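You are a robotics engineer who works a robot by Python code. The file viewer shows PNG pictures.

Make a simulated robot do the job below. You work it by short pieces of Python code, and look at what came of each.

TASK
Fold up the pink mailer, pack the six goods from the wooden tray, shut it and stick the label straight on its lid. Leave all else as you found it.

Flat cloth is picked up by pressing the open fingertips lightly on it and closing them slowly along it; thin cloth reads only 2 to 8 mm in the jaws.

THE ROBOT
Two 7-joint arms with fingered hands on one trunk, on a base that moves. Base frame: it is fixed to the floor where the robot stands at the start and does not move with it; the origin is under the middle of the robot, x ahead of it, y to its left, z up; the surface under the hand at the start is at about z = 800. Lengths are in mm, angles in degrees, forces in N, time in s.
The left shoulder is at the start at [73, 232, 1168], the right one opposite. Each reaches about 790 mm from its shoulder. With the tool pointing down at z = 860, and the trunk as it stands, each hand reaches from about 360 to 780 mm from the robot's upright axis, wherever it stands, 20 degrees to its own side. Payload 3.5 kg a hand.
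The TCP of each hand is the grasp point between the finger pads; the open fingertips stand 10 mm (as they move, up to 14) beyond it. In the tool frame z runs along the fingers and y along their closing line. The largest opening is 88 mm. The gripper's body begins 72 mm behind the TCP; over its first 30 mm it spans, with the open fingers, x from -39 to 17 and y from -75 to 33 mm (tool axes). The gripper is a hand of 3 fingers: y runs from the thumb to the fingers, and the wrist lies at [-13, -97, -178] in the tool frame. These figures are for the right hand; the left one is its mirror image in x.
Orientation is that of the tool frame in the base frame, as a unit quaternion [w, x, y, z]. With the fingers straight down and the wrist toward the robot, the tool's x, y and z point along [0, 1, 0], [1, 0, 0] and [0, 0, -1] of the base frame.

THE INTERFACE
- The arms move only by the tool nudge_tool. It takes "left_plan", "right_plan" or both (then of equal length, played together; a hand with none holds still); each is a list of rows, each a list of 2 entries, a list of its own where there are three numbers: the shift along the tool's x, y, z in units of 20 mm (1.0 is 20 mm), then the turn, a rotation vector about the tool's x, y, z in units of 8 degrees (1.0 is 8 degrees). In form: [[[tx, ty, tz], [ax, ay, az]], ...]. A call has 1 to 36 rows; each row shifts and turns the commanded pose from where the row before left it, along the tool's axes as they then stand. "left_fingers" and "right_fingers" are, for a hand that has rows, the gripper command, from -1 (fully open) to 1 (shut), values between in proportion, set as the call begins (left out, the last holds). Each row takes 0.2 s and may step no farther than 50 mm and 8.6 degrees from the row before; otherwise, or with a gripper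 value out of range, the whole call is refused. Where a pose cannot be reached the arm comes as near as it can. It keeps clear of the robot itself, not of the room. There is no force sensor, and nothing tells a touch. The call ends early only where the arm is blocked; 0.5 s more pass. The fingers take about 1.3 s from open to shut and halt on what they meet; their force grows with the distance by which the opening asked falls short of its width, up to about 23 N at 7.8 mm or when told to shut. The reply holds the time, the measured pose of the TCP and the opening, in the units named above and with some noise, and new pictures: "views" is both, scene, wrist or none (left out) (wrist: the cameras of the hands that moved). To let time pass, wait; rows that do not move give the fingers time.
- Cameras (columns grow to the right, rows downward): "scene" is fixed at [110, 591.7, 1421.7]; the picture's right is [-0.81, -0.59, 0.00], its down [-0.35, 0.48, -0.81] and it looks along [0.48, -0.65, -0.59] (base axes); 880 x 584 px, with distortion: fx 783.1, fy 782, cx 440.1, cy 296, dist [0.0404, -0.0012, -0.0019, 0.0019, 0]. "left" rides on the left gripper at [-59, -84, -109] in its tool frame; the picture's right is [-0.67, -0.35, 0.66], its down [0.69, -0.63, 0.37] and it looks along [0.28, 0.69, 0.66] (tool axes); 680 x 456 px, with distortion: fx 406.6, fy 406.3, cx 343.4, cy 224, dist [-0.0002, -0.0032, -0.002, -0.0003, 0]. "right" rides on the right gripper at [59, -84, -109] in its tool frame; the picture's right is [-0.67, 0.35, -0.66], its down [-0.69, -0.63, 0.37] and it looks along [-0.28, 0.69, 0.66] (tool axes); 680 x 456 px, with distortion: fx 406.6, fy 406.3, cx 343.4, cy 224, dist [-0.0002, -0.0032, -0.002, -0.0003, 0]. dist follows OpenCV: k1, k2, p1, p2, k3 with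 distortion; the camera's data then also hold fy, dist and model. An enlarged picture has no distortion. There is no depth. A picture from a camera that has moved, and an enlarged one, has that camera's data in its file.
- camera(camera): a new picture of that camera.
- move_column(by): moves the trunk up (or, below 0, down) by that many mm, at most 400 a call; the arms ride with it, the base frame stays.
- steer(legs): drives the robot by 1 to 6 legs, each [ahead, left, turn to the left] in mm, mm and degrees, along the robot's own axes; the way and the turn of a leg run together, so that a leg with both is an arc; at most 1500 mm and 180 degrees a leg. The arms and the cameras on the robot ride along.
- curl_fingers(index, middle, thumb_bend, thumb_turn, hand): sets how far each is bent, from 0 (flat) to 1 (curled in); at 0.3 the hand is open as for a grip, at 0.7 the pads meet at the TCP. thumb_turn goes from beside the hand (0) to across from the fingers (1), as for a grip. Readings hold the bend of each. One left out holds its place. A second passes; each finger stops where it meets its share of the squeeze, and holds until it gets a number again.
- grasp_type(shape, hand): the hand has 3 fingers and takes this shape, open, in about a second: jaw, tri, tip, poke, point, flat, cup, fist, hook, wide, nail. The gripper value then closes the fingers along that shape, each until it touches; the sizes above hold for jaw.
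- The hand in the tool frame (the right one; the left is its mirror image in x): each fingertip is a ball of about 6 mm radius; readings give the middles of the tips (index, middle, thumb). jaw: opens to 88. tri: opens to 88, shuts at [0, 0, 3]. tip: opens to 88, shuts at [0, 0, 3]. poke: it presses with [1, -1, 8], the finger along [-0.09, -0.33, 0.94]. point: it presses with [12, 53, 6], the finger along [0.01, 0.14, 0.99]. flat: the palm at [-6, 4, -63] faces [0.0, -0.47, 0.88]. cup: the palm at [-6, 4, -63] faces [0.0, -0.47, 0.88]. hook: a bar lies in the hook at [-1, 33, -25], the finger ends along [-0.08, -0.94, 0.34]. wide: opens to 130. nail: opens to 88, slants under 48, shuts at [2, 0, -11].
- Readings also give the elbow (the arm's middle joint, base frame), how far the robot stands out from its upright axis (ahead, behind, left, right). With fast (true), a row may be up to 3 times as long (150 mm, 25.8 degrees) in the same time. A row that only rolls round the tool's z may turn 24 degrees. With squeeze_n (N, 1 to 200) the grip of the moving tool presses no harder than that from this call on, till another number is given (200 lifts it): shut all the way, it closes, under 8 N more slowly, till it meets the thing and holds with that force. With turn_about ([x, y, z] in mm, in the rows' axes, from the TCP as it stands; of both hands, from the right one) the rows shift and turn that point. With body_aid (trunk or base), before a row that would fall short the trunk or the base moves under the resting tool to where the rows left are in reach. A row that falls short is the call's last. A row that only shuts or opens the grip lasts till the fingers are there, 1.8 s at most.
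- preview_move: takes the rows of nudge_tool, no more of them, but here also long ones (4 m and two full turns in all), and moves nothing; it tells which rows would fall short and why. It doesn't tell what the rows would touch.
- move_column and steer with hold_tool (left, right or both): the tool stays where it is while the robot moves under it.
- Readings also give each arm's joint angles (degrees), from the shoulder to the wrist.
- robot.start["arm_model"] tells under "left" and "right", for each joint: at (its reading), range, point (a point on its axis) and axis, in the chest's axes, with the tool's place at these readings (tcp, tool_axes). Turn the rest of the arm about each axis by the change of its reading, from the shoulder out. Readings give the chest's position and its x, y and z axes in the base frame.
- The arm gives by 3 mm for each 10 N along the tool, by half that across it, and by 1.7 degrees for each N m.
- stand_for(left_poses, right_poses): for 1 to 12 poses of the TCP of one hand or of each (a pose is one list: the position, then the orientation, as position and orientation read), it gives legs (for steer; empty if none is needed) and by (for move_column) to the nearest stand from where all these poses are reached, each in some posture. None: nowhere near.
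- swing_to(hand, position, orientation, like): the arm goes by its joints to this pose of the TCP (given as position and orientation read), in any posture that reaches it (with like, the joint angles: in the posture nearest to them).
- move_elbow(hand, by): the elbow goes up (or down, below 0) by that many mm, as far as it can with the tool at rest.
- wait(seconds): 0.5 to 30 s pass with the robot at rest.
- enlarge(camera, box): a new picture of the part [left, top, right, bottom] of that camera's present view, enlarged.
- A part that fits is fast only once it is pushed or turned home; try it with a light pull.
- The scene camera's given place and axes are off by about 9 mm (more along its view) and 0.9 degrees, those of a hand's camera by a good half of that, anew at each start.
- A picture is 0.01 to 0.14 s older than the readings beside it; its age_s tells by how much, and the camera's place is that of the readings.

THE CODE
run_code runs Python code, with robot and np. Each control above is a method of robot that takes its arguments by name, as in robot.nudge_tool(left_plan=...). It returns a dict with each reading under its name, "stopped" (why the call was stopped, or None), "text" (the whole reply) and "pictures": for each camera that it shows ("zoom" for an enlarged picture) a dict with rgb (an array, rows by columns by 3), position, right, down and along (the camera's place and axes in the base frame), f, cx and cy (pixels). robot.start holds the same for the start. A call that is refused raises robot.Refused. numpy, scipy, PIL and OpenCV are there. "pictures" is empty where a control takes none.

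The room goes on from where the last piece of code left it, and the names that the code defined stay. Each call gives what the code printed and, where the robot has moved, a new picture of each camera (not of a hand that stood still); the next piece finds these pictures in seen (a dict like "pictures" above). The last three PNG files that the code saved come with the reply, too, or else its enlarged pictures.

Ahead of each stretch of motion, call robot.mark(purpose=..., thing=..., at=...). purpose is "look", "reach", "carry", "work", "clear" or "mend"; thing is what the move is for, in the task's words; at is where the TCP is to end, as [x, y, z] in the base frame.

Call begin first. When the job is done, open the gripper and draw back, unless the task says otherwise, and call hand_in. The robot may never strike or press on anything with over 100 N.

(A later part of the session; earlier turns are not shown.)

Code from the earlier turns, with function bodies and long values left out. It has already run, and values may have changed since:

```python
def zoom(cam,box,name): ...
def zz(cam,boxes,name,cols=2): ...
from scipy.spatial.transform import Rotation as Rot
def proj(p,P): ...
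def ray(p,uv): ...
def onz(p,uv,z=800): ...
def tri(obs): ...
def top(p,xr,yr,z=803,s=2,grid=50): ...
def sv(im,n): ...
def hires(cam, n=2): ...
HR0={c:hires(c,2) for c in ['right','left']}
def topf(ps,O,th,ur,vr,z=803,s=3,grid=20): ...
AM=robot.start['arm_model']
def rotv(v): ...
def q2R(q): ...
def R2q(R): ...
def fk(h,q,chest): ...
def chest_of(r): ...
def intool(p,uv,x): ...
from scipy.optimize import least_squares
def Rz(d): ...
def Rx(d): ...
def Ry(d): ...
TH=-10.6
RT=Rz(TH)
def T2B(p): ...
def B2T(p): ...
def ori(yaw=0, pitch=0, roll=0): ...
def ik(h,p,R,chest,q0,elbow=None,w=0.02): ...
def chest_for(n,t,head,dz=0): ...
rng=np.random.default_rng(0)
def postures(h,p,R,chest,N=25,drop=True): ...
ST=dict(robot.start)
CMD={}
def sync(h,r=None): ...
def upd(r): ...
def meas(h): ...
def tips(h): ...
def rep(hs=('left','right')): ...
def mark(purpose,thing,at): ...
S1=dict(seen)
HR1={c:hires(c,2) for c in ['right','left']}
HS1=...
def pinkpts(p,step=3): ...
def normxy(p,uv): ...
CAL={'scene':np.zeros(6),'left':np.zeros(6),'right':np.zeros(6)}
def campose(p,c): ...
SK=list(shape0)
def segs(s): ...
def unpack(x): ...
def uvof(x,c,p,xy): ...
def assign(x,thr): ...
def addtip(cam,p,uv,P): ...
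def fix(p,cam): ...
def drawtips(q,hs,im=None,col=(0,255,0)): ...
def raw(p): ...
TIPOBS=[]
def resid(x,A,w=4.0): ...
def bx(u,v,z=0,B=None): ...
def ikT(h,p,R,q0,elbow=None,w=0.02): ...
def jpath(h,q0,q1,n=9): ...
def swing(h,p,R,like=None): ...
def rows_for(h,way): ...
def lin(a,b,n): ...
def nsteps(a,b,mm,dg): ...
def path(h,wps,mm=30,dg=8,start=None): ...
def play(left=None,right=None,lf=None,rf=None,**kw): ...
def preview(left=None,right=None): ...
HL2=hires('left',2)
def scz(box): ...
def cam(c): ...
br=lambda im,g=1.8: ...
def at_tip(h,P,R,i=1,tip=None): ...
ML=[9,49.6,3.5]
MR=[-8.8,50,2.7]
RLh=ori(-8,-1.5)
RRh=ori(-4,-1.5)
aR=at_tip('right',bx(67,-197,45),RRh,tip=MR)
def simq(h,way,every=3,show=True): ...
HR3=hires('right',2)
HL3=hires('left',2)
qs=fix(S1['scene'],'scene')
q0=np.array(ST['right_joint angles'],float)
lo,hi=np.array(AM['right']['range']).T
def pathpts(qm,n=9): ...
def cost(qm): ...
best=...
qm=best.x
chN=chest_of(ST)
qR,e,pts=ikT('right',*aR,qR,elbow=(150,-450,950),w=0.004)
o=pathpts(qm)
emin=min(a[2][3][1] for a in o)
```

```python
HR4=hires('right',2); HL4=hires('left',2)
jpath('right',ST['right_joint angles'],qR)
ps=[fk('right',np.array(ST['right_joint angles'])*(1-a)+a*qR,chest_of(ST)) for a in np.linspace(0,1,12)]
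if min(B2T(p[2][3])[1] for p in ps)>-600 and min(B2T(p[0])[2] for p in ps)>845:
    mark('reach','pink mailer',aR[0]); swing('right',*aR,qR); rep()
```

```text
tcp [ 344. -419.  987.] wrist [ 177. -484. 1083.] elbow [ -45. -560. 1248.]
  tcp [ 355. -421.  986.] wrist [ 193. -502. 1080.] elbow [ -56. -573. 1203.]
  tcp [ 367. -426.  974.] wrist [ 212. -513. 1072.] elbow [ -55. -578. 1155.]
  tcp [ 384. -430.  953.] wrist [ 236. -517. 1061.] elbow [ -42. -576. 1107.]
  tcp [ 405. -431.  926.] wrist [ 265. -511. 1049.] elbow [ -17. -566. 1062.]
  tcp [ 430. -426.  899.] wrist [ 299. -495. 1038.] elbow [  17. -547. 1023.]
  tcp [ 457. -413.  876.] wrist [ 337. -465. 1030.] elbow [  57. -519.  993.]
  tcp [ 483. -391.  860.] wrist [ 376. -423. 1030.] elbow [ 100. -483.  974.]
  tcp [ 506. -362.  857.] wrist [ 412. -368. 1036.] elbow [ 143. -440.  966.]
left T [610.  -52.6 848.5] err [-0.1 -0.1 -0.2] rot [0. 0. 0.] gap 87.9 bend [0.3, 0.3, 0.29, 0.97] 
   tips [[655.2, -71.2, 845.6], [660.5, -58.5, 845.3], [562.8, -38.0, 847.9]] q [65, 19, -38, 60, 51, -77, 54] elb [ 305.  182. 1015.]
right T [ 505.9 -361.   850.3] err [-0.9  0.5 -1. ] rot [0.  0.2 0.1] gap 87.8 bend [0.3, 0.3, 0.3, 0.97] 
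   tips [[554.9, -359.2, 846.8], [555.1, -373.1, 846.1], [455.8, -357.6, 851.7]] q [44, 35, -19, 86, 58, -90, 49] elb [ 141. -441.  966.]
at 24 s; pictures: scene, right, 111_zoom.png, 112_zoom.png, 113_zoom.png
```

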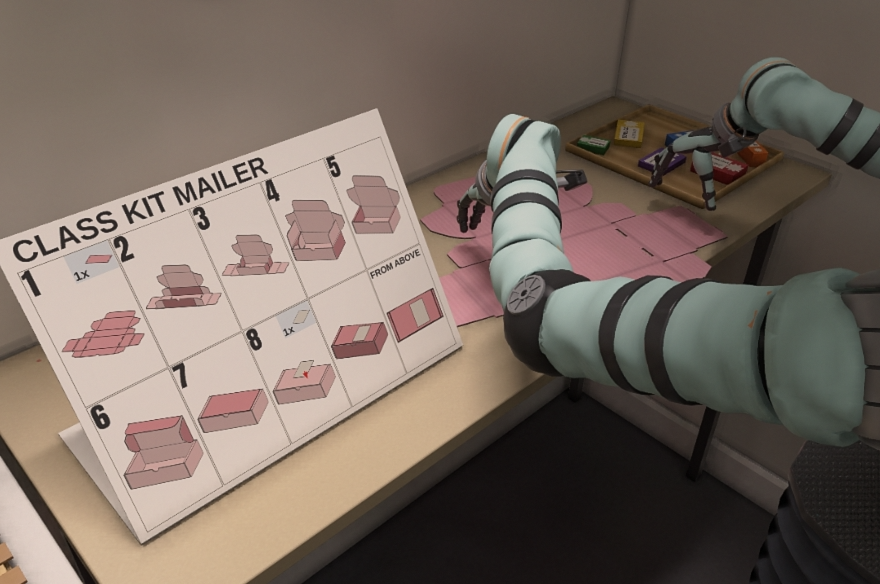

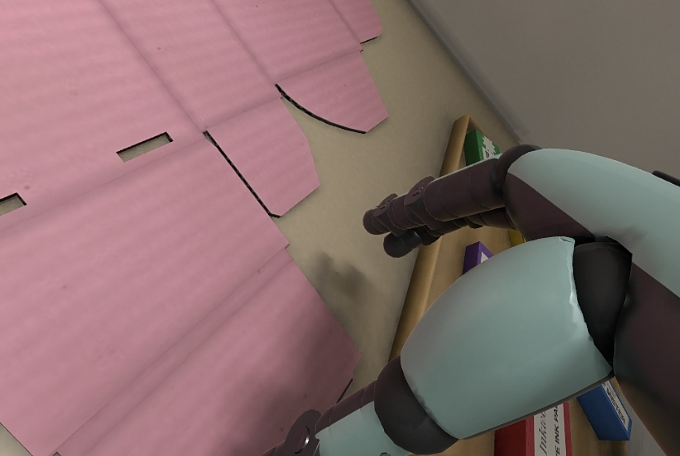

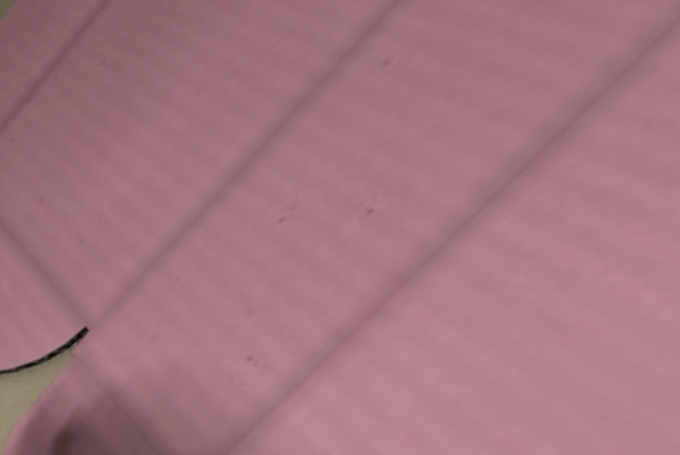

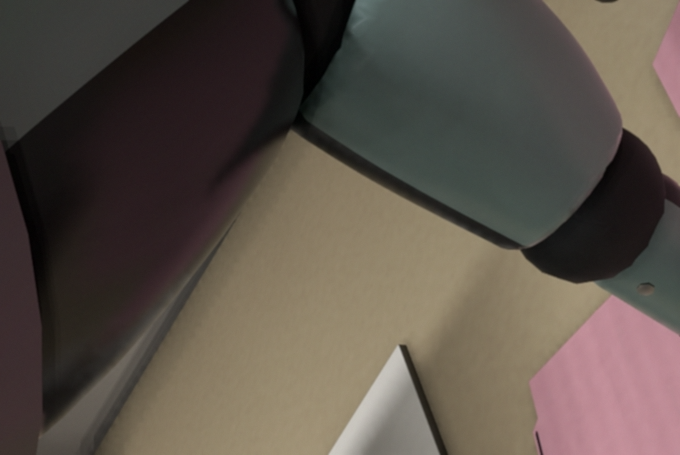

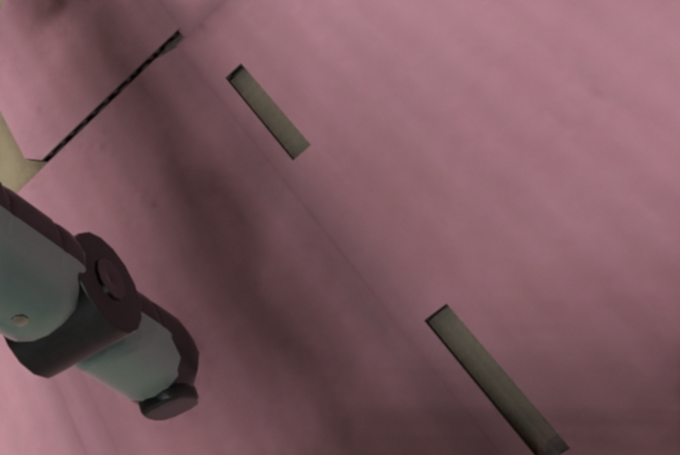

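```python
HR5=hires('right',2)
groups=[('scene',HS1[:4]),('left',HR0['left']),('right',HR0['right']),('left',HR1['left']),('right',HR1['right']),('left',HL2),('right',HR3),('left',HL3),('right',HR4),('left',HL4),('right',HR5)]
GD=[]
for c,H in groups:
    xy=[normxy(p,pinkpts(p,5)) for p in H if len(pinkpts(p,5))>3]; GD.append((c,H[0],np.vstack(xy)))
s1=[117.5,281.9,92.4,148.9,157.4,62,60,235.3,53.9,50.8,220.3,202.5,115.6,113.2,99.2,99.4,103.9,17.9,41.6]
X=np.r_[540.7,-166.2,-14.57,802.1,[-0.93,-3.32,-9.78,-0.53,-0.14,-0.77],[-0.23,7.02,-1.91,-0.28,-0.17,-0.21],[-5.11,-2.98,12.92,0.8,-0.06,-0.13],s1,np.zeros(6*len(GD))]
def uv2(X,g,xy):
    c,p,_=GD[g]; cal={'scene':X[4:10],'left':X[10:16],'right':X[16:22]}
    o,Rc=campose(p,cal[c]+X[41+6*g:47+6*g]); d=xy@Rc.T; P=o+d*((X[3]-o[2])/d[:,2])[:,None]
    q=(P-[X[0],X[1],0])@Rz(X[2]); return np.c_[q[:,0],np.abs(q[:,1])]
def assign2(X,thr):
    A=[];S=segs(X[22:41])
    for g,(c,p,xy) in enumerate(GD):
        q=uv2(X,g,xy); a=S[:,0];d=S[:,1]-a;L=np.linalg.norm(d,axis=1);e=d/L[:,None]
        w=q[:,None]-a; tt=(w*e).sum(-1); ds=np.abs(w[...,0]*e[:,1]-w[...,1]*e[:,0]); ds[(tt<1)|(tt>L-1)]=99
        if thr>2.1: ds[:,(np.abs(S[:,0,1]-S[:,1,1])<.1)&((S[:,0,1]>230)|((S[:,0,1]>97)&(S[:,0,1]<106)))]=99
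        k=ds.argmin(1); m=ds.min(1)<thr; A.append((g,xy[m],k[m]))
    return A
def resid2(X,A):
    S=segs(X[22:41]);out=[];cal={'scene':X[4:10],'left':X[10:16],'right':X[16:22]}
    for g,xy,k in A:
        q=uv2(X,g,xy);a=S[k,0];d=S[k,1]-a;e=d/np.linalg.norm(d,axis=1)[:,None];w_=q-a
        out.append((w_[:,0]*e[:,1]-w_[:,1]*e[:,0])/1.2)
    for c,p,xy,P in TIPOBS:
        o,Rc=campose(p,cal[c]); d=Rc.T@(P-o); out.append((d[:2]-xy[:2]*d[2])/(0.5 if c!='scene' else 1))
    pv=X[41:].reshape(-1,6)/[.8,.8,.8,.12,.12,.12]; pv[0]*=50
    out+= [cal['scene']/[5,5,8,.55,.55,.55],cal['left']/[3,3,5,.35,.35,.35],cal['right']/[3,3,5,.35,.35,.35],(X[22:41]-s1)/3,[(X[3]-802.3)/1],pv.ravel()]
    return np.concatenate(out)
for thr in(5,3,2,1.2,1.0):
    A=assign2(X,thr); X=least_squares(resid2,X,args=(A,),max_nfev=12,loss='huber',f_scale=1.5).x
    r_=resid2(X,A); n_=sum(len(a[2]) for a in A); print(n_,np.median(np.abs(r_[:n_]))*1.2,X[:4].round(2))
print(X[4:22].reshape(3,6).round(2)); print({k:float(v) for k,v in zip(SK,X[22:41].round(1))}); print(X[41:].reshape(-1,6).round(1)); print(r_[n_:n_+16].round(1))
def nopic(): sv(np.zeros((8,8,3),np.uint8),'a.png')
nopic()
```

```text
3308 0.11939079947086018 [ 540.67 -166.4   -14.72  802.33]
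3257 0.09044306112875235 [ 541.11 -166.4   -14.84  802.05]
4321 0.07431680640295102 [ 541.15 -166.39  -14.83  801.91]
4317 0.072360385770736 [ 541.17 -166.4   -14.83  801.89]
4316 0.07253445560106075 [ 541.17 -166.4   -14.83  801.89]
[[ -4.81  -3.76 -10.55  -0.52   0.03  -0.61]
 [ -0.46   7.77  -0.97  -0.15  -0.14  -0.07]
 [ -4.94  -3.33  12.8    0.55  -0.12   0.07]]
{'uF': 117.7, 'uT': 282.6, 'vT': 92.7, 'vW': 149.1, 'vE': 157.6, 'uE0': 62.0, 'uS': 60.0, 'vI': 235.4, 'uI0': 53.9, 'uI1': 50.8, 'w0': 220.4, 'w1': 202.8, 'e0': 115.5, 'e1': 113.5, 'e2': 99.5, 'sv0': 99.6, 'sv1': 104.2, 'su0': 17.9, 'su1': 41.6}
[[-0.   0.   0.  -0.  -0.   0. ]
 [ 0.7 -0.9  0.4  0.   0.1 -0.1]
 [ 0.7 -0.6 -0.6  0.   0.   0. ]
 [ 0.  -0.3 -1.   0.  -0.  -0. ]
 [-0.2  0.6 -0.2 -0.  -0.   0. ]
 [ 0.4  1.6 -0.1 -0.  -0.  -0. ]
 [-0.4 -0.4  0.1  0.  -0.   0.1]
 [-0.9 -0.1  0.4 -0.  -0.   0. ]
 [ 0.6  0.3 -0.3  0.   0.1 -0.1]
 [ 0.3  0.4 -0.6  0.  -0.   0. ]
 [ 0.4 -0.1  1.  -0.  -0.  -0. ]]
[-0.6  0.8 -0.5 -0.8  0.2  0.6  0.9 -0.  -1.6 -0.7  0.4  0.2  0.6  0.1
 -0.6 -1.2]
at 24 s; pictures: a.png
```

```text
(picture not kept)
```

```python
CAL.update(scene=X[4:10].copy(),left=X[10:16].copy(),right=X[16:22].copy())
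BX=X[:3].copy(); ZB=802.0
def check(h,way):
    o=simq(h,way,show=False); lo,hi=np.array(AM[h]['range']).T
    e=max(a[1] for a in o); m=min(np.minimum(a[0]-lo,hi-a[0]).min() for a in o); et=min(a[2][3][1] for a in o)
    print(h,len(way),'rows; ik err %.1f, limit margin %.0f, elbow t min %.0f, end q'%(e,m,et),o[-1][0].round(0).astype(int).tolist(),'elbow',o[-1][2][3].round(0))
    return e<3 and et>-605
def play(left=None,right=None,lf=None,rf=None,chk=True,**kw):
    W={h:w for h,w in(('left',left),('right',right)) if w}
    if chk and not all([check(h,w) for h,w in W.items()]): raise RuntimeError('path check failed')
    n=max(len(w) for w in W.values()); W={h:w+[w[-1]]*(n-len(w)) for h,w in W.items()}
    for i in range(0,n,36):
        a=dict(kw)
        for h,w in W.items(): a[h+'_plan']=rows_for(h,w[i:i+36])
        if i==0:
            if lf is not None: a['left_fingers']=lf
            if rf is not None: a['right_fingers']=rf
        r=upd(robot.nudge_tool(**a))
        for h,w in W.items(): CMD[h]=w[i:i+36][-1]
        off=max(np.linalg.norm(meas(h)[0]-CMD[h][0]) for h in W)
        extra=[l for l in r['text'].split('\n') if l.split(':')[0] not in ST]
        if extra: print('TEXT',extra)
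        if r['stopped'] or off>12:
            rep(list(W)); raise RuntimeError('stopped or short: %s, off %.1f'%(r['stopped'],off))
    return True
def hookL(B,u=67,z=3.8): return at_tip('left',bx(u,197,z,B),RLh,tip=ML)
def hookR(B,u=67,z=3.8): return at_tip('right',bx(u,-197,z,B),RRh,tip=MR)
mark('reach','pink mailer',hookL(BX)[0])
wl=path('left',[hookL(BX,z=18)+(25,),hookL(BX,z=3.2)+(5,)]); wr=path('right',[hookR(BX,z=18)+(12,),hookR(BX,z=3.2)+(5,)])
play(left=wl,right=wr); rep(); nopic()
```

```text
left 6 rows; ik err 0.0, limit margin 43, elbow t min 189, end q [58, 23, -37, 63, 46, -77, 61] elbow [293. 211. 990.]
right 6 rows; ik err 0.0, limit margin 56, elbow t min -437, end q [41, 33, -21, 81, 53, -81, 45] elbow [ 136. -431.  953.]
left T [605.8   4.9 810.6] err [-0.3  0.1  0.6] rot [-0.3 -0.3  0.1] gap 87.6 bend [0.3, 0.31, 0.29, 0.97] 
   tips [[653.3, -6.6, 807.3], [655.9, 6.2, 806.5], [556.9, 12.2, 810.4]] q [58, 23, -36, 64, 46, -78, 61] elb [287. 213. 987.]
right T [ 506.1 -360.3  811.6] err [-0.2  1.4  2.4] rot [0.1 0.1 0.4] gap 87.2 bend [0.3, 0.3, 0.3, 0.97] 
   tips [[555.1, -358.3, 808.2], [555.4, -372.3, 807.4], [455.9, -357.2, 812.9]] q [41, 34, -21, 82, 53, -82, 45] elb [ 136. -432.  953.]
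at 26 s; pictures: scene, right, left, a.png
```

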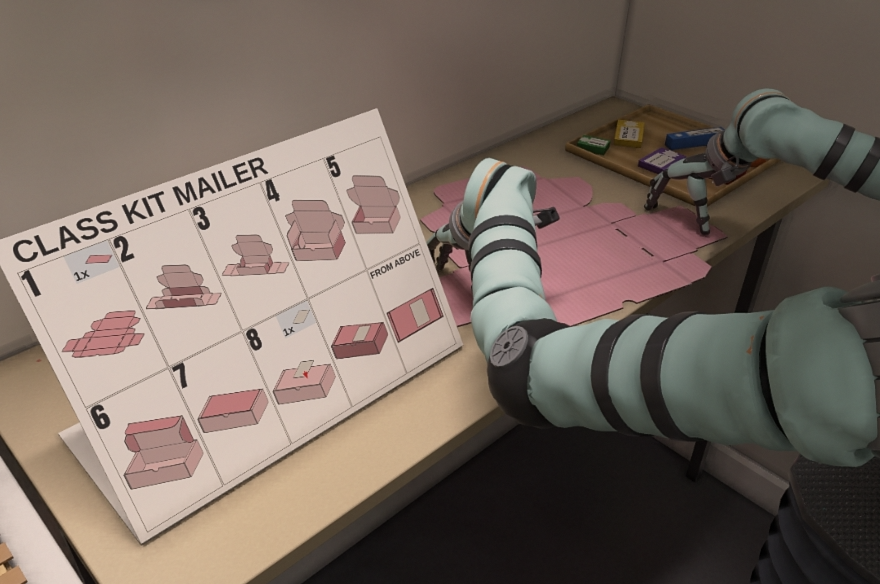

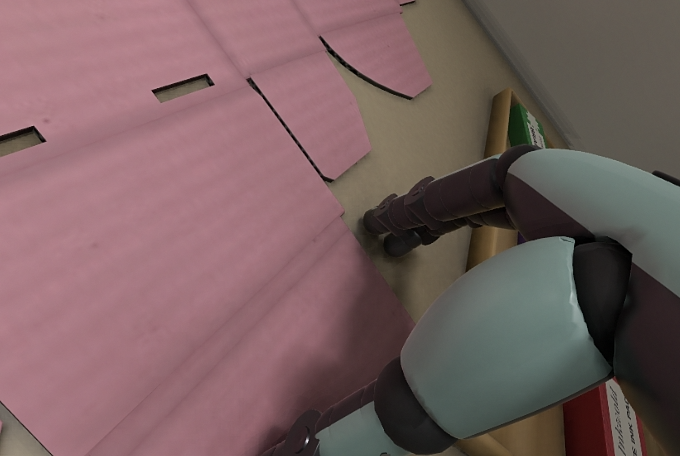

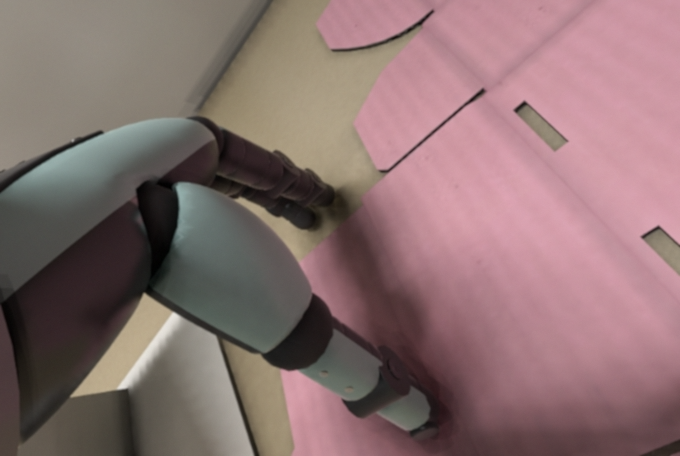

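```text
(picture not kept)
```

```python
BX1=np.array([447,-170,0.4])
mark('work','pink mailer',hookL(BX1,58)[0])
Bs=[BX+(BX1-BX)*a for a in np.linspace(0,1,13)]
wl=[hookL(B,58,3.4) for B in Bs]; wr=[hookR(B,57.5,4.2) for B in Bs]
play(left=wl[:5],right=wr[:5]); rep()
sv(topf(scz([410,160,780,405]),Bs[4][:2],Bs[4][2],(-140,300),(-260,260),z=ZB,s=1.6),"a.png")
```

```text
left 5 rows; ik err 0.0, limit margin 46, elbow t min 217, end q [49, 26, -36, 82, 47, -88, 70] elbow [264. 247. 959.]
right 5 rows; ik err 0.0, limit margin 56, elbow t min -439, end q [38, 35, -20, 88, 53, -84, 48] elbow [ 117. -439.  945.]
left T [551.   15.8 811.9] err [0.9 1.1 1.7] rot [-0.3 -0.3  0.1] gap 88.1 bend [0.3, 0.29, 0.29, 0.97] 
   tips [[600.0, 3.5, 808.5], [602.8, 18.1, 808.2], [502.1, 23.1, 811.7]] q [48, 26, -35, 84, 46, -89, 70] elb [265. 250. 957.]
right T [ 483.2 -359.3  811.6] err [-0.6 -0.1  1.4] rot [0.1 0.1 0.4] gap 87.7 bend [0.3, 0.3, 0.3, 0.97] 
   tips [[533.3, -357.7, 808.4], [532.9, -371.2, 807.9], [433.1, -356.2, 812.9]] q [38, 35, -20, 89, 53, -85, 48] elb [ 115. -439.  945.]
at 27 s; pictures: scene, right, left, a.png
```

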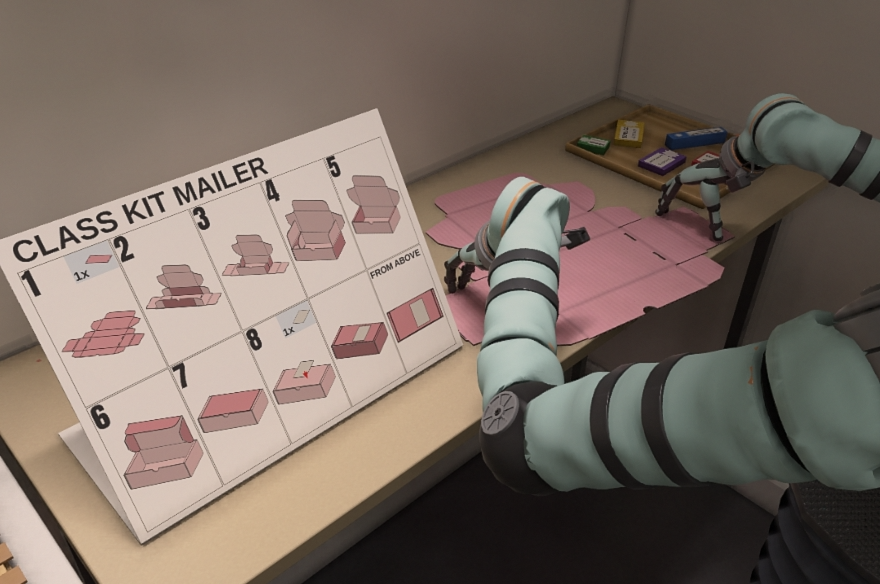

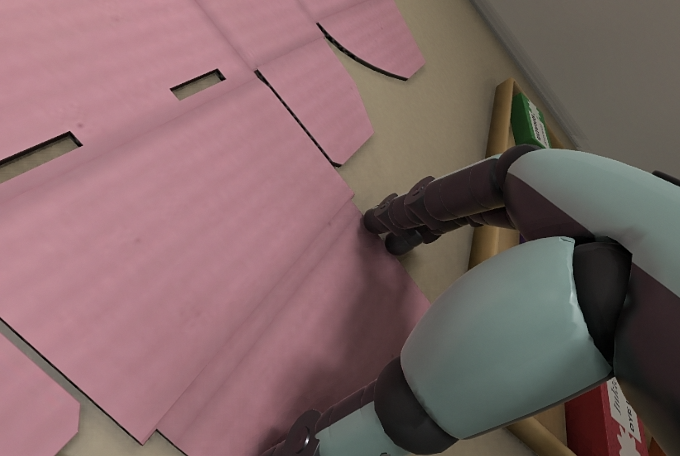

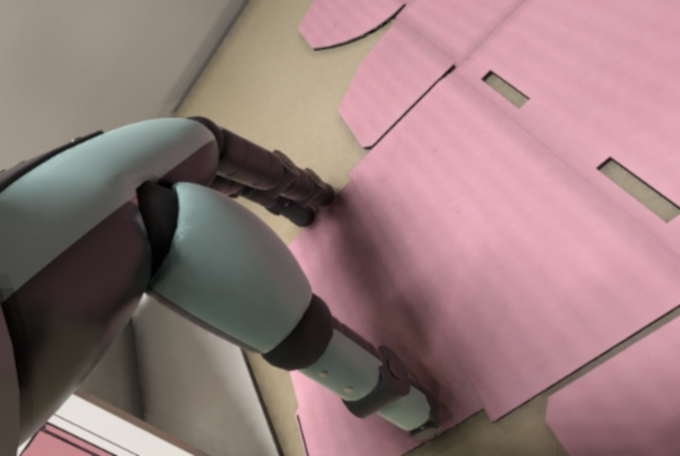

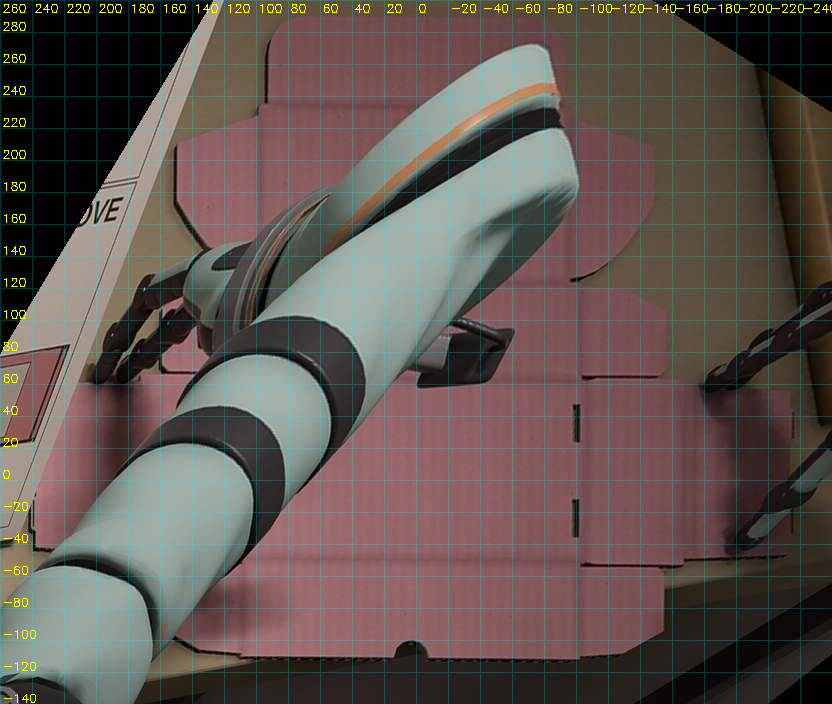

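```python
def fitflat(ps,B0,z=None,thr=(8,5,2,1.2),use=lambda S:np.ones(len(S),bool)):
    z=ZB if z is None else z
    P=[]
    for p in ps:
        uv=pinkpts(p,2)
        if len(uv)<3: continue
        xy=normxy(p,uv); d=xy@np.c_[p['right'],p['down'],p['along']].T; P.append(p['position']+d*((z-p['position'][2])/d[:,2])[:,None])
    P=np.vstack(P); S=segs(X[22:41]); S=S[use(S)]; a=S[:,0];d=S[:,1]-a;L=np.linalg.norm(d,axis=1);e=d/L[:,None]; B=np.array(B0,float)
    def uvs(B,P): q=(P-[B[0],B[1],0])@Rz(B[2]); return np.c_[q[:,0],np.abs(q[:,1])]
    for t_ in thr:
        w=uvs(B,P)[:,None]-a; tt=(w*e).sum(-1); ds=np.abs(w[...,0]*e[:,1]-w[...,1]*e[:,0]); ds[(tt<1)|(tt>L-1)]=99
        if t_>2.1: ds[:,(np.abs(S[:,0,1]-S[:,1,1])<.1)&((S[:,0,1]>97)&(S[:,0,1]<106))]=99
        k=ds.argmin(1); m=ds.min(1)<t_
        def f(B): w=uvs(B,P[m])-a[k[m]]; return w[:,0]*e[k[m],1]-w[:,1]*e[k[m],0]
        s_=least_squares(f,B,loss='soft_l1'); B=s_.x
    print('blank',B.round(1),m.sum(),np.median(np.abs(s_.fun)).round(2)); return B
Bm=fitflat([scz([410,160,780,405])],Bs[4]+[6,0,0]); print(Bs[4])
play(left=wl[5:9],right=wr[5:9]); rep()
q=scz([410,160,780,405]); Bm=fitflat([q],Bs[8]+[8,0,0],thr=(12,8,5,2,1.2)); print(Bs[8])
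sv(topf(q,Bs[8][:2],Bs[8][2],(-140,300),(-260,260),z=ZB,s=1.6),"a.png")
```

```text
blank [ 517.  -166.7  -10.3] 712 0.11
[ 509.77695179 -167.59976996   -9.75500432]
left 4 rows; ik err 0.0, limit margin 48, elbow t min 252, end q [42, 28, -35, 96, 46, -96, 76] elbow [238. 268. 937.]
right 4 rows; ik err 0.0, limit margin 52, elbow t min -443, end q [35, 35, -20, 92, 53, -85, 49] elbow [ 106. -443.  941.]
left T [503.2  21.9 811.5] err [1.2 1.1 1.3] rot [-0.4 -0.5 -0.1] gap 88.1 bend [0.3, 0.29, 0.29, 0.97] 
   tips [[552.1, 9.5, 808.3], [555.0, 24.0, 808.0], [454.3, 29.3, 811.1]] q [42, 29, -36, 97, 46, -96, 77] elb [236. 271. 938.]
right T [ 471.2 -357.9  810.8] err [ 0.7 -0.4  0.6] rot [-0.  -0.   0.2] gap 88.0 bend [0.3, 0.3, 0.3, 0.97] 
   tips [[521.2, -356.4, 807.7], [520.2, -370.7, 806.0], [421.0, -354.6, 812.0]] q [35, 36, -20, 92, 54, -86, 50] elb [ 103. -444.  940.]
blank [ 486.1 -167.5   -5.4] 701 0.08
[ 478.3884759  -168.79988498   -4.67750216]
at 29 s; pictures: scene, right, left, a.png
```

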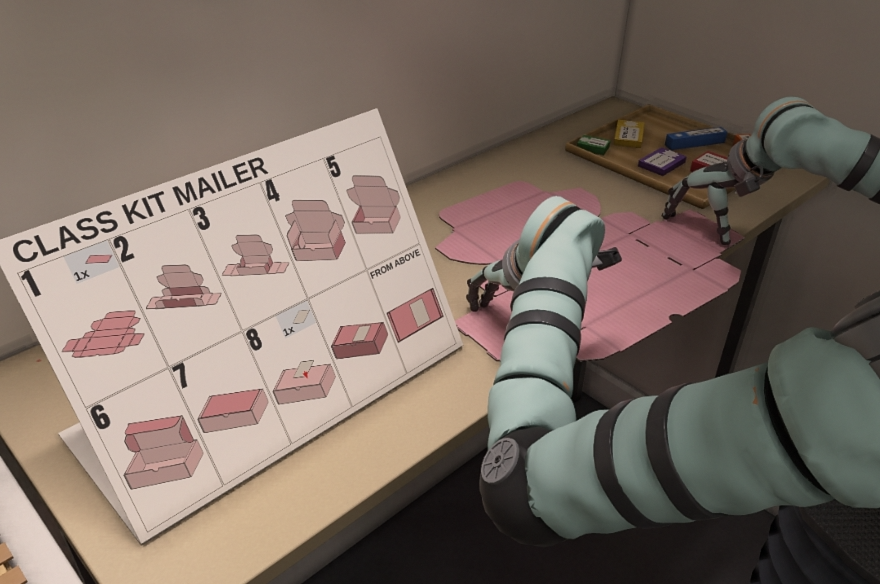

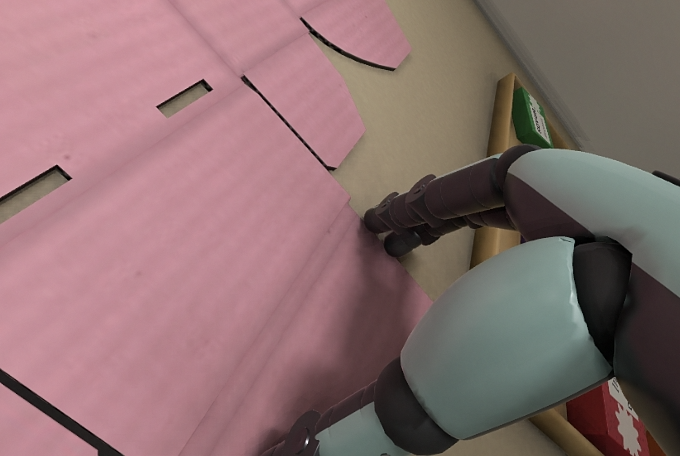

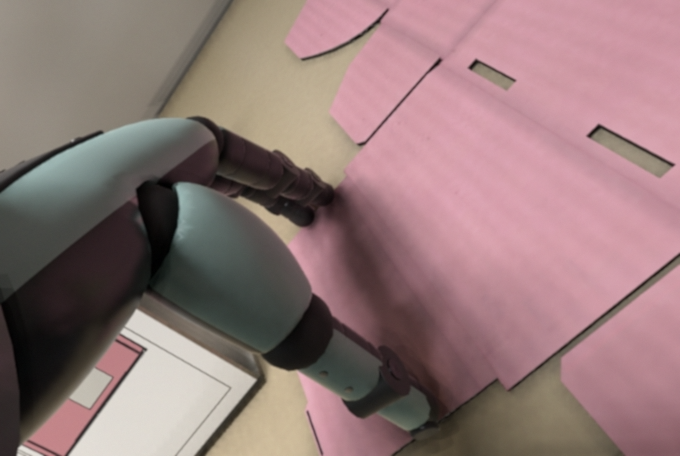

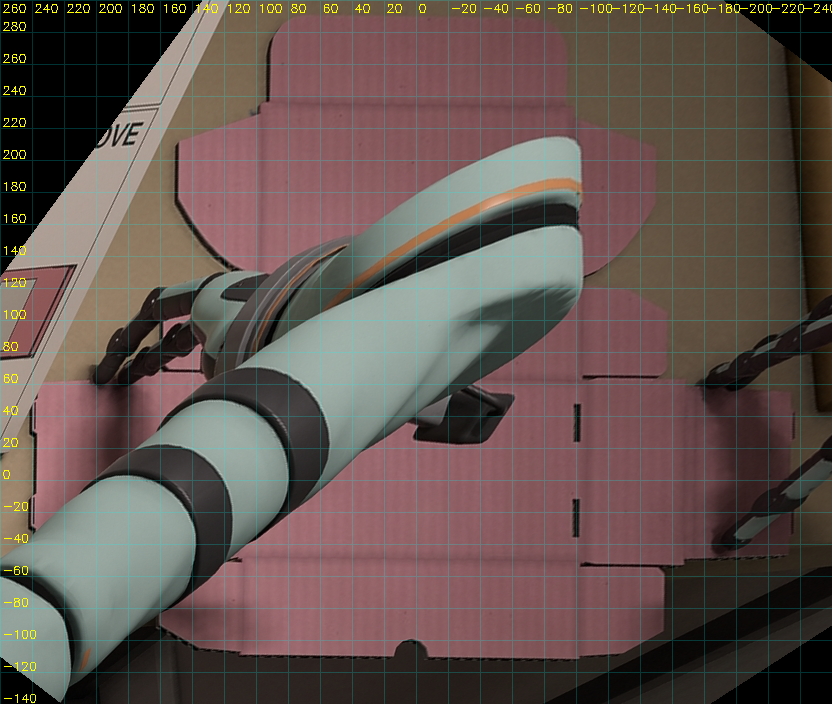

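```python
Be=np.array([439.3,-170,1.1]); Bs2=[Bs[8]+(Be-Bs[8])*a for a in np.linspace(0,1,6)[1:]]
play(left=[hookL(B,58,3.4) for B in Bs2],right=[hookR(B,57.5,4.2) for B in Bs2]); rep()
q=scz([410,160,780,405]); BX=fitflat([q],BX1,thr=(12,8,5,2,1.2))
for c in('left','right'): fitflat([cam(c)],BX,thr=(4,2,1.2))
nopic()
```

```text
left 5 rows; ik err 0.0, limit margin 35, elbow t min 274, end q [35, 30, -36, 109, 47, -105, 83] elbow [208. 288. 919.]
right 5 rows; ik err 0.0, limit margin 47, elbow t min -448, end q [32, 36, -20, 97, 53, -87, 52] elbow [  91. -448.  935.]
left T [444.8  25.4 812.3] err [ 1.6 -0.7  2.1] rot [-0.3 -0.6  0.1] gap 87.9 bend [0.3, 0.31, 0.29, 0.97] 
   tips [[493.9, 13.0, 809.2], [494.9, 26.8, 807.6], [395.9, 32.6, 811.8]] q [35, 30, -36, 110, 46, -104, 83] elb [206. 289. 921.]
right T [ 450.4 -353.3  811.6] err [-1.   0.3  1.4] rot [0.  0.2 0.1] gap 85.3 bend [0.32, 0.31, 0.3, 0.97] 
   tips [[499.9, -351.3, 807.6], [498.5, -365.6, 806.2], [400.2, -349.9, 813.0]] q [32, 36, -20, 98, 54, -88, 52] elb [  91. -449.  936.]
blank [ 4.450e+02 -1.683e+02 -1.000e-01] 759 0.07
blank [ 4.462e+02 -1.683e+02 -2.000e-01] 443 0.08
blank [ 442.2 -168.6   -0. ] 355 0.1
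at 30 s; pictures: scene, right, left, a.png
```

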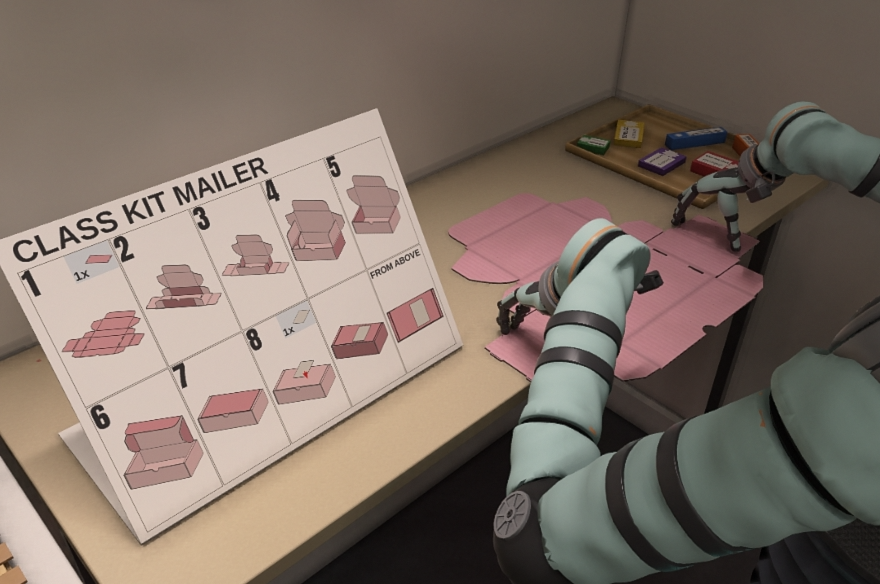

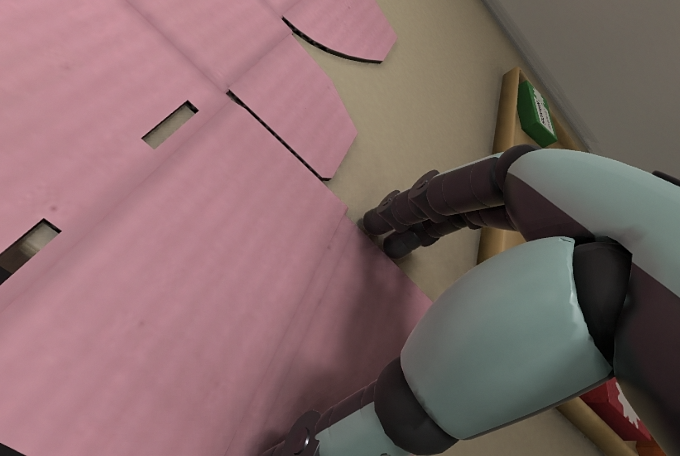

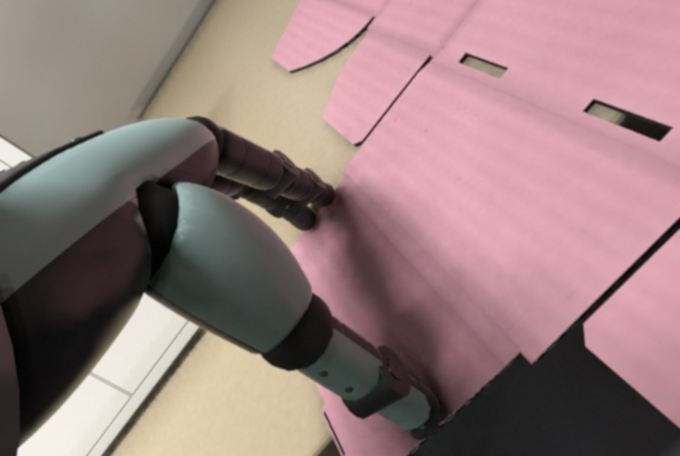

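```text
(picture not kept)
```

```python
BX=np.array([445,-168.4,-0.1])
RL=ori(-12,1.3)
pL=bx(-1,8,9.5)
mark('reach','pink mailer',pL)
wl=path('left',[(CMD['left'][0]+[3,0,14],CMD['left'][1]),(bx(-1,60,34),RL,40),(bx(-1,12,24),RL,30),(pL+[0,0,3],RL,12)])
wr=lin(CMD['right'],(CMD['right'][0]+[3,0,14],CMD['right'][1]),1); wr+=lin(wr[-1],(np.array([480,-400,880.]),ori(45,0)),7)
play(left=wl,right=wr); rep()
r=upd(robot.grasp_type(shape='flat',hand='right')); rep(['right']); print(ST['right_fingertips'])
q=scz([640,90,880,250]); sv(drawtips(q,['right'],br(q['rgb'],1.5)),'a.png'); QF=q; FLATPOSE=meas('right')
```

```text
left 9 rows; ik err 0.0, limit margin 29, elbow t min 137, end q [52, 6, -48, 83, 36, -101, 89] elbow [246. 137. 941.]
right 8 rows; ik err 0.0, limit margin 47, elbow t min -475, end q [46, 43, -12, 74, 99, -93, -13] elbow [ 139. -472.  998.]
left T [ 444.6 -161.5  814. ] err [ 0.6 -1.1 -0.5] rot [ 0.1 -0.  -0.1] gap 88.0 bend [0.3, 0.3, 0.29, 0.97] 
   tips [[492.7, -177.3, 812.7], [495.6, -162.7, 812.2], [394.8, -151.0, 812.1]] q [54, 8, -50, 84, 39, -102, 92] elb [254. 143. 950.]
right T [ 479.5 -401.3  880.5] err [-0.5 -1.3  0.5] rot [0.4 0.  0.1] gap 85.3 bend [0.32, 0.3, 0.3, 0.97] 
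   tips [[510.7, -362.6, 878.2], [521.5, -372.6, 876.6], [444.0, -436.9, 880.2]] q [46, 45, -15, 75, 101, -91, -12] elb [ 135. -482. 1004.]
right T [ 479.9 -401.7  880.6] err [-0.1 -1.7  0.6] rot [ 0.3  0.2 -0.1] gap 0.0 bend [0.05, 0.02, 0.33, 0.1] 
   tips [[526.5, -343.1, 894.8], [548.5, -347.4, 895.2], [481.6, -341.3, 918.9]] q [46, 45, -15, 75, 101, -91, -12] elb [ 136. -482. 1001.]
[[8.6, 74.4, -14.0], [-9.9, 86.9, -14.5], [41.7, 43.9, -38.0]]
at 33 s; pictures: scene, right, left, a.png
```

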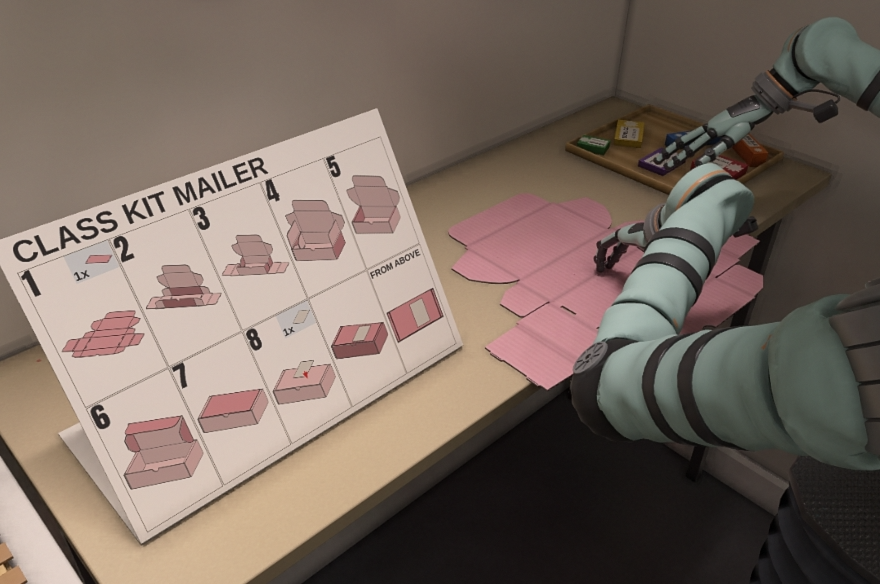

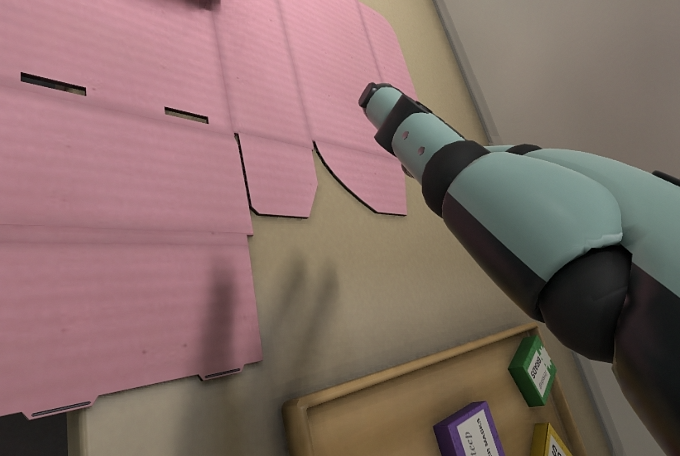

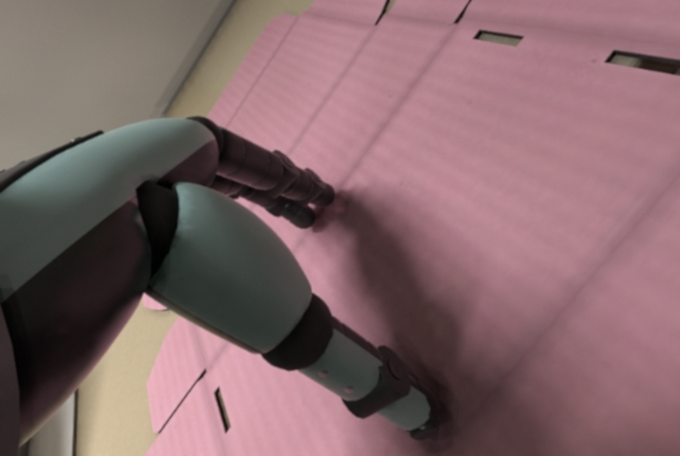

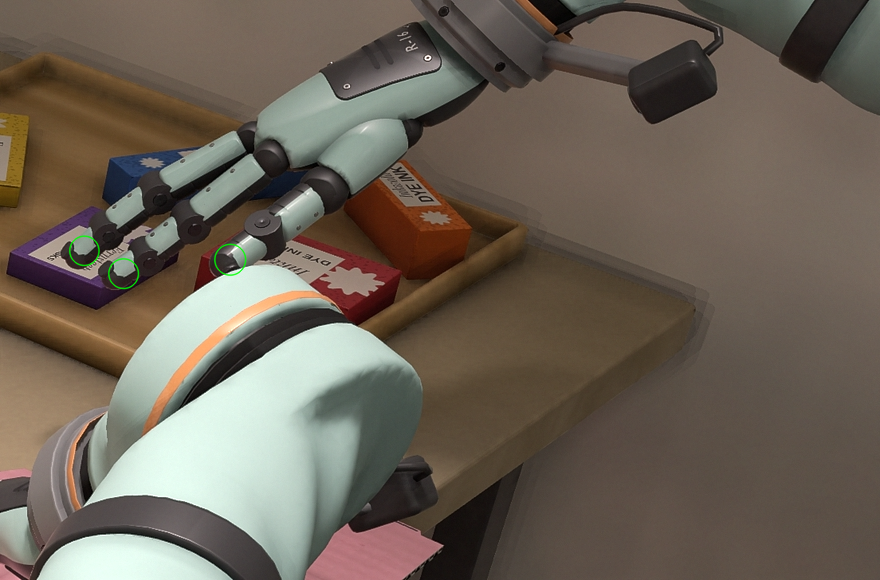

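```python
r=upd(robot.curl_fingers(index=0.0,middle=0.0,thumb_bend=0.0,thumb_turn=0.0,hand='right')); print(ST['right_fingertips'],ST['right_bend'])
def rot_about(pose,c,Rm): return (np.asarray(c)+Rm@(pose[0]-np.asarray(c)),Rm@pose[1])
piv=np.array([420,-168,800.])
base_hold=(bx(-1,8,8.0),RL)
mark('work','pink mailer',base_hold[0])
wl=[(bx(-1,8,9),RL)]+[rot_about((bx(-1,8,8.6),RL),piv,Ry(-a)) for a in(3,6,9,12,15)]
play(left=wl); rep()
q=scz([420,130,800,380]); sv(br(q['rgb'],1.3),'a.png')
```

```text
[[9.5, 81.5, -20.9], [-9.4, 89.6, -16.2], [90.1, -20.6, -66.3]] [0.0, 0.0, 0.33, 0.06]
left 6 rows; ik err 0.0, limit margin 31, elbow t min 142, end q [51, 9, -59, 89, 22, -99, 99] elbow [246. 154. 936.]
left T [ 440.3 -161.8  817.3] err [-0.2 -1.4  0.8] rot [ 0.1  0.2 -0.3] gap 82.5 bend [0.3, 0.3, 0.34, 0.97] 
   tips [[487.0, -177.8, 828.4], [490.1, -163.2, 828.6], [393.9, -151.0, 802.6]] q [51, 10, -59, 90, 22, -100, 99] elb [244. 152. 935.]
right T [ 479.6 -401.5  880.7] err [-0.4 -1.5  0.7] rot [ 0.3  0.2 -0.1] gap 139.4 bend [0.0, 0.0, 0.0, 0.03] 
   tips [[530.7, -337.4, 901.8], [549.8, -345.0, 897.0], [389.0, -365.4, 956.8]] q [46, 45, -15, 75, 101, -91, -12] elb [ 134. -481. 1002.]
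at 36 s; pictures: scene, right, left, a.png
```

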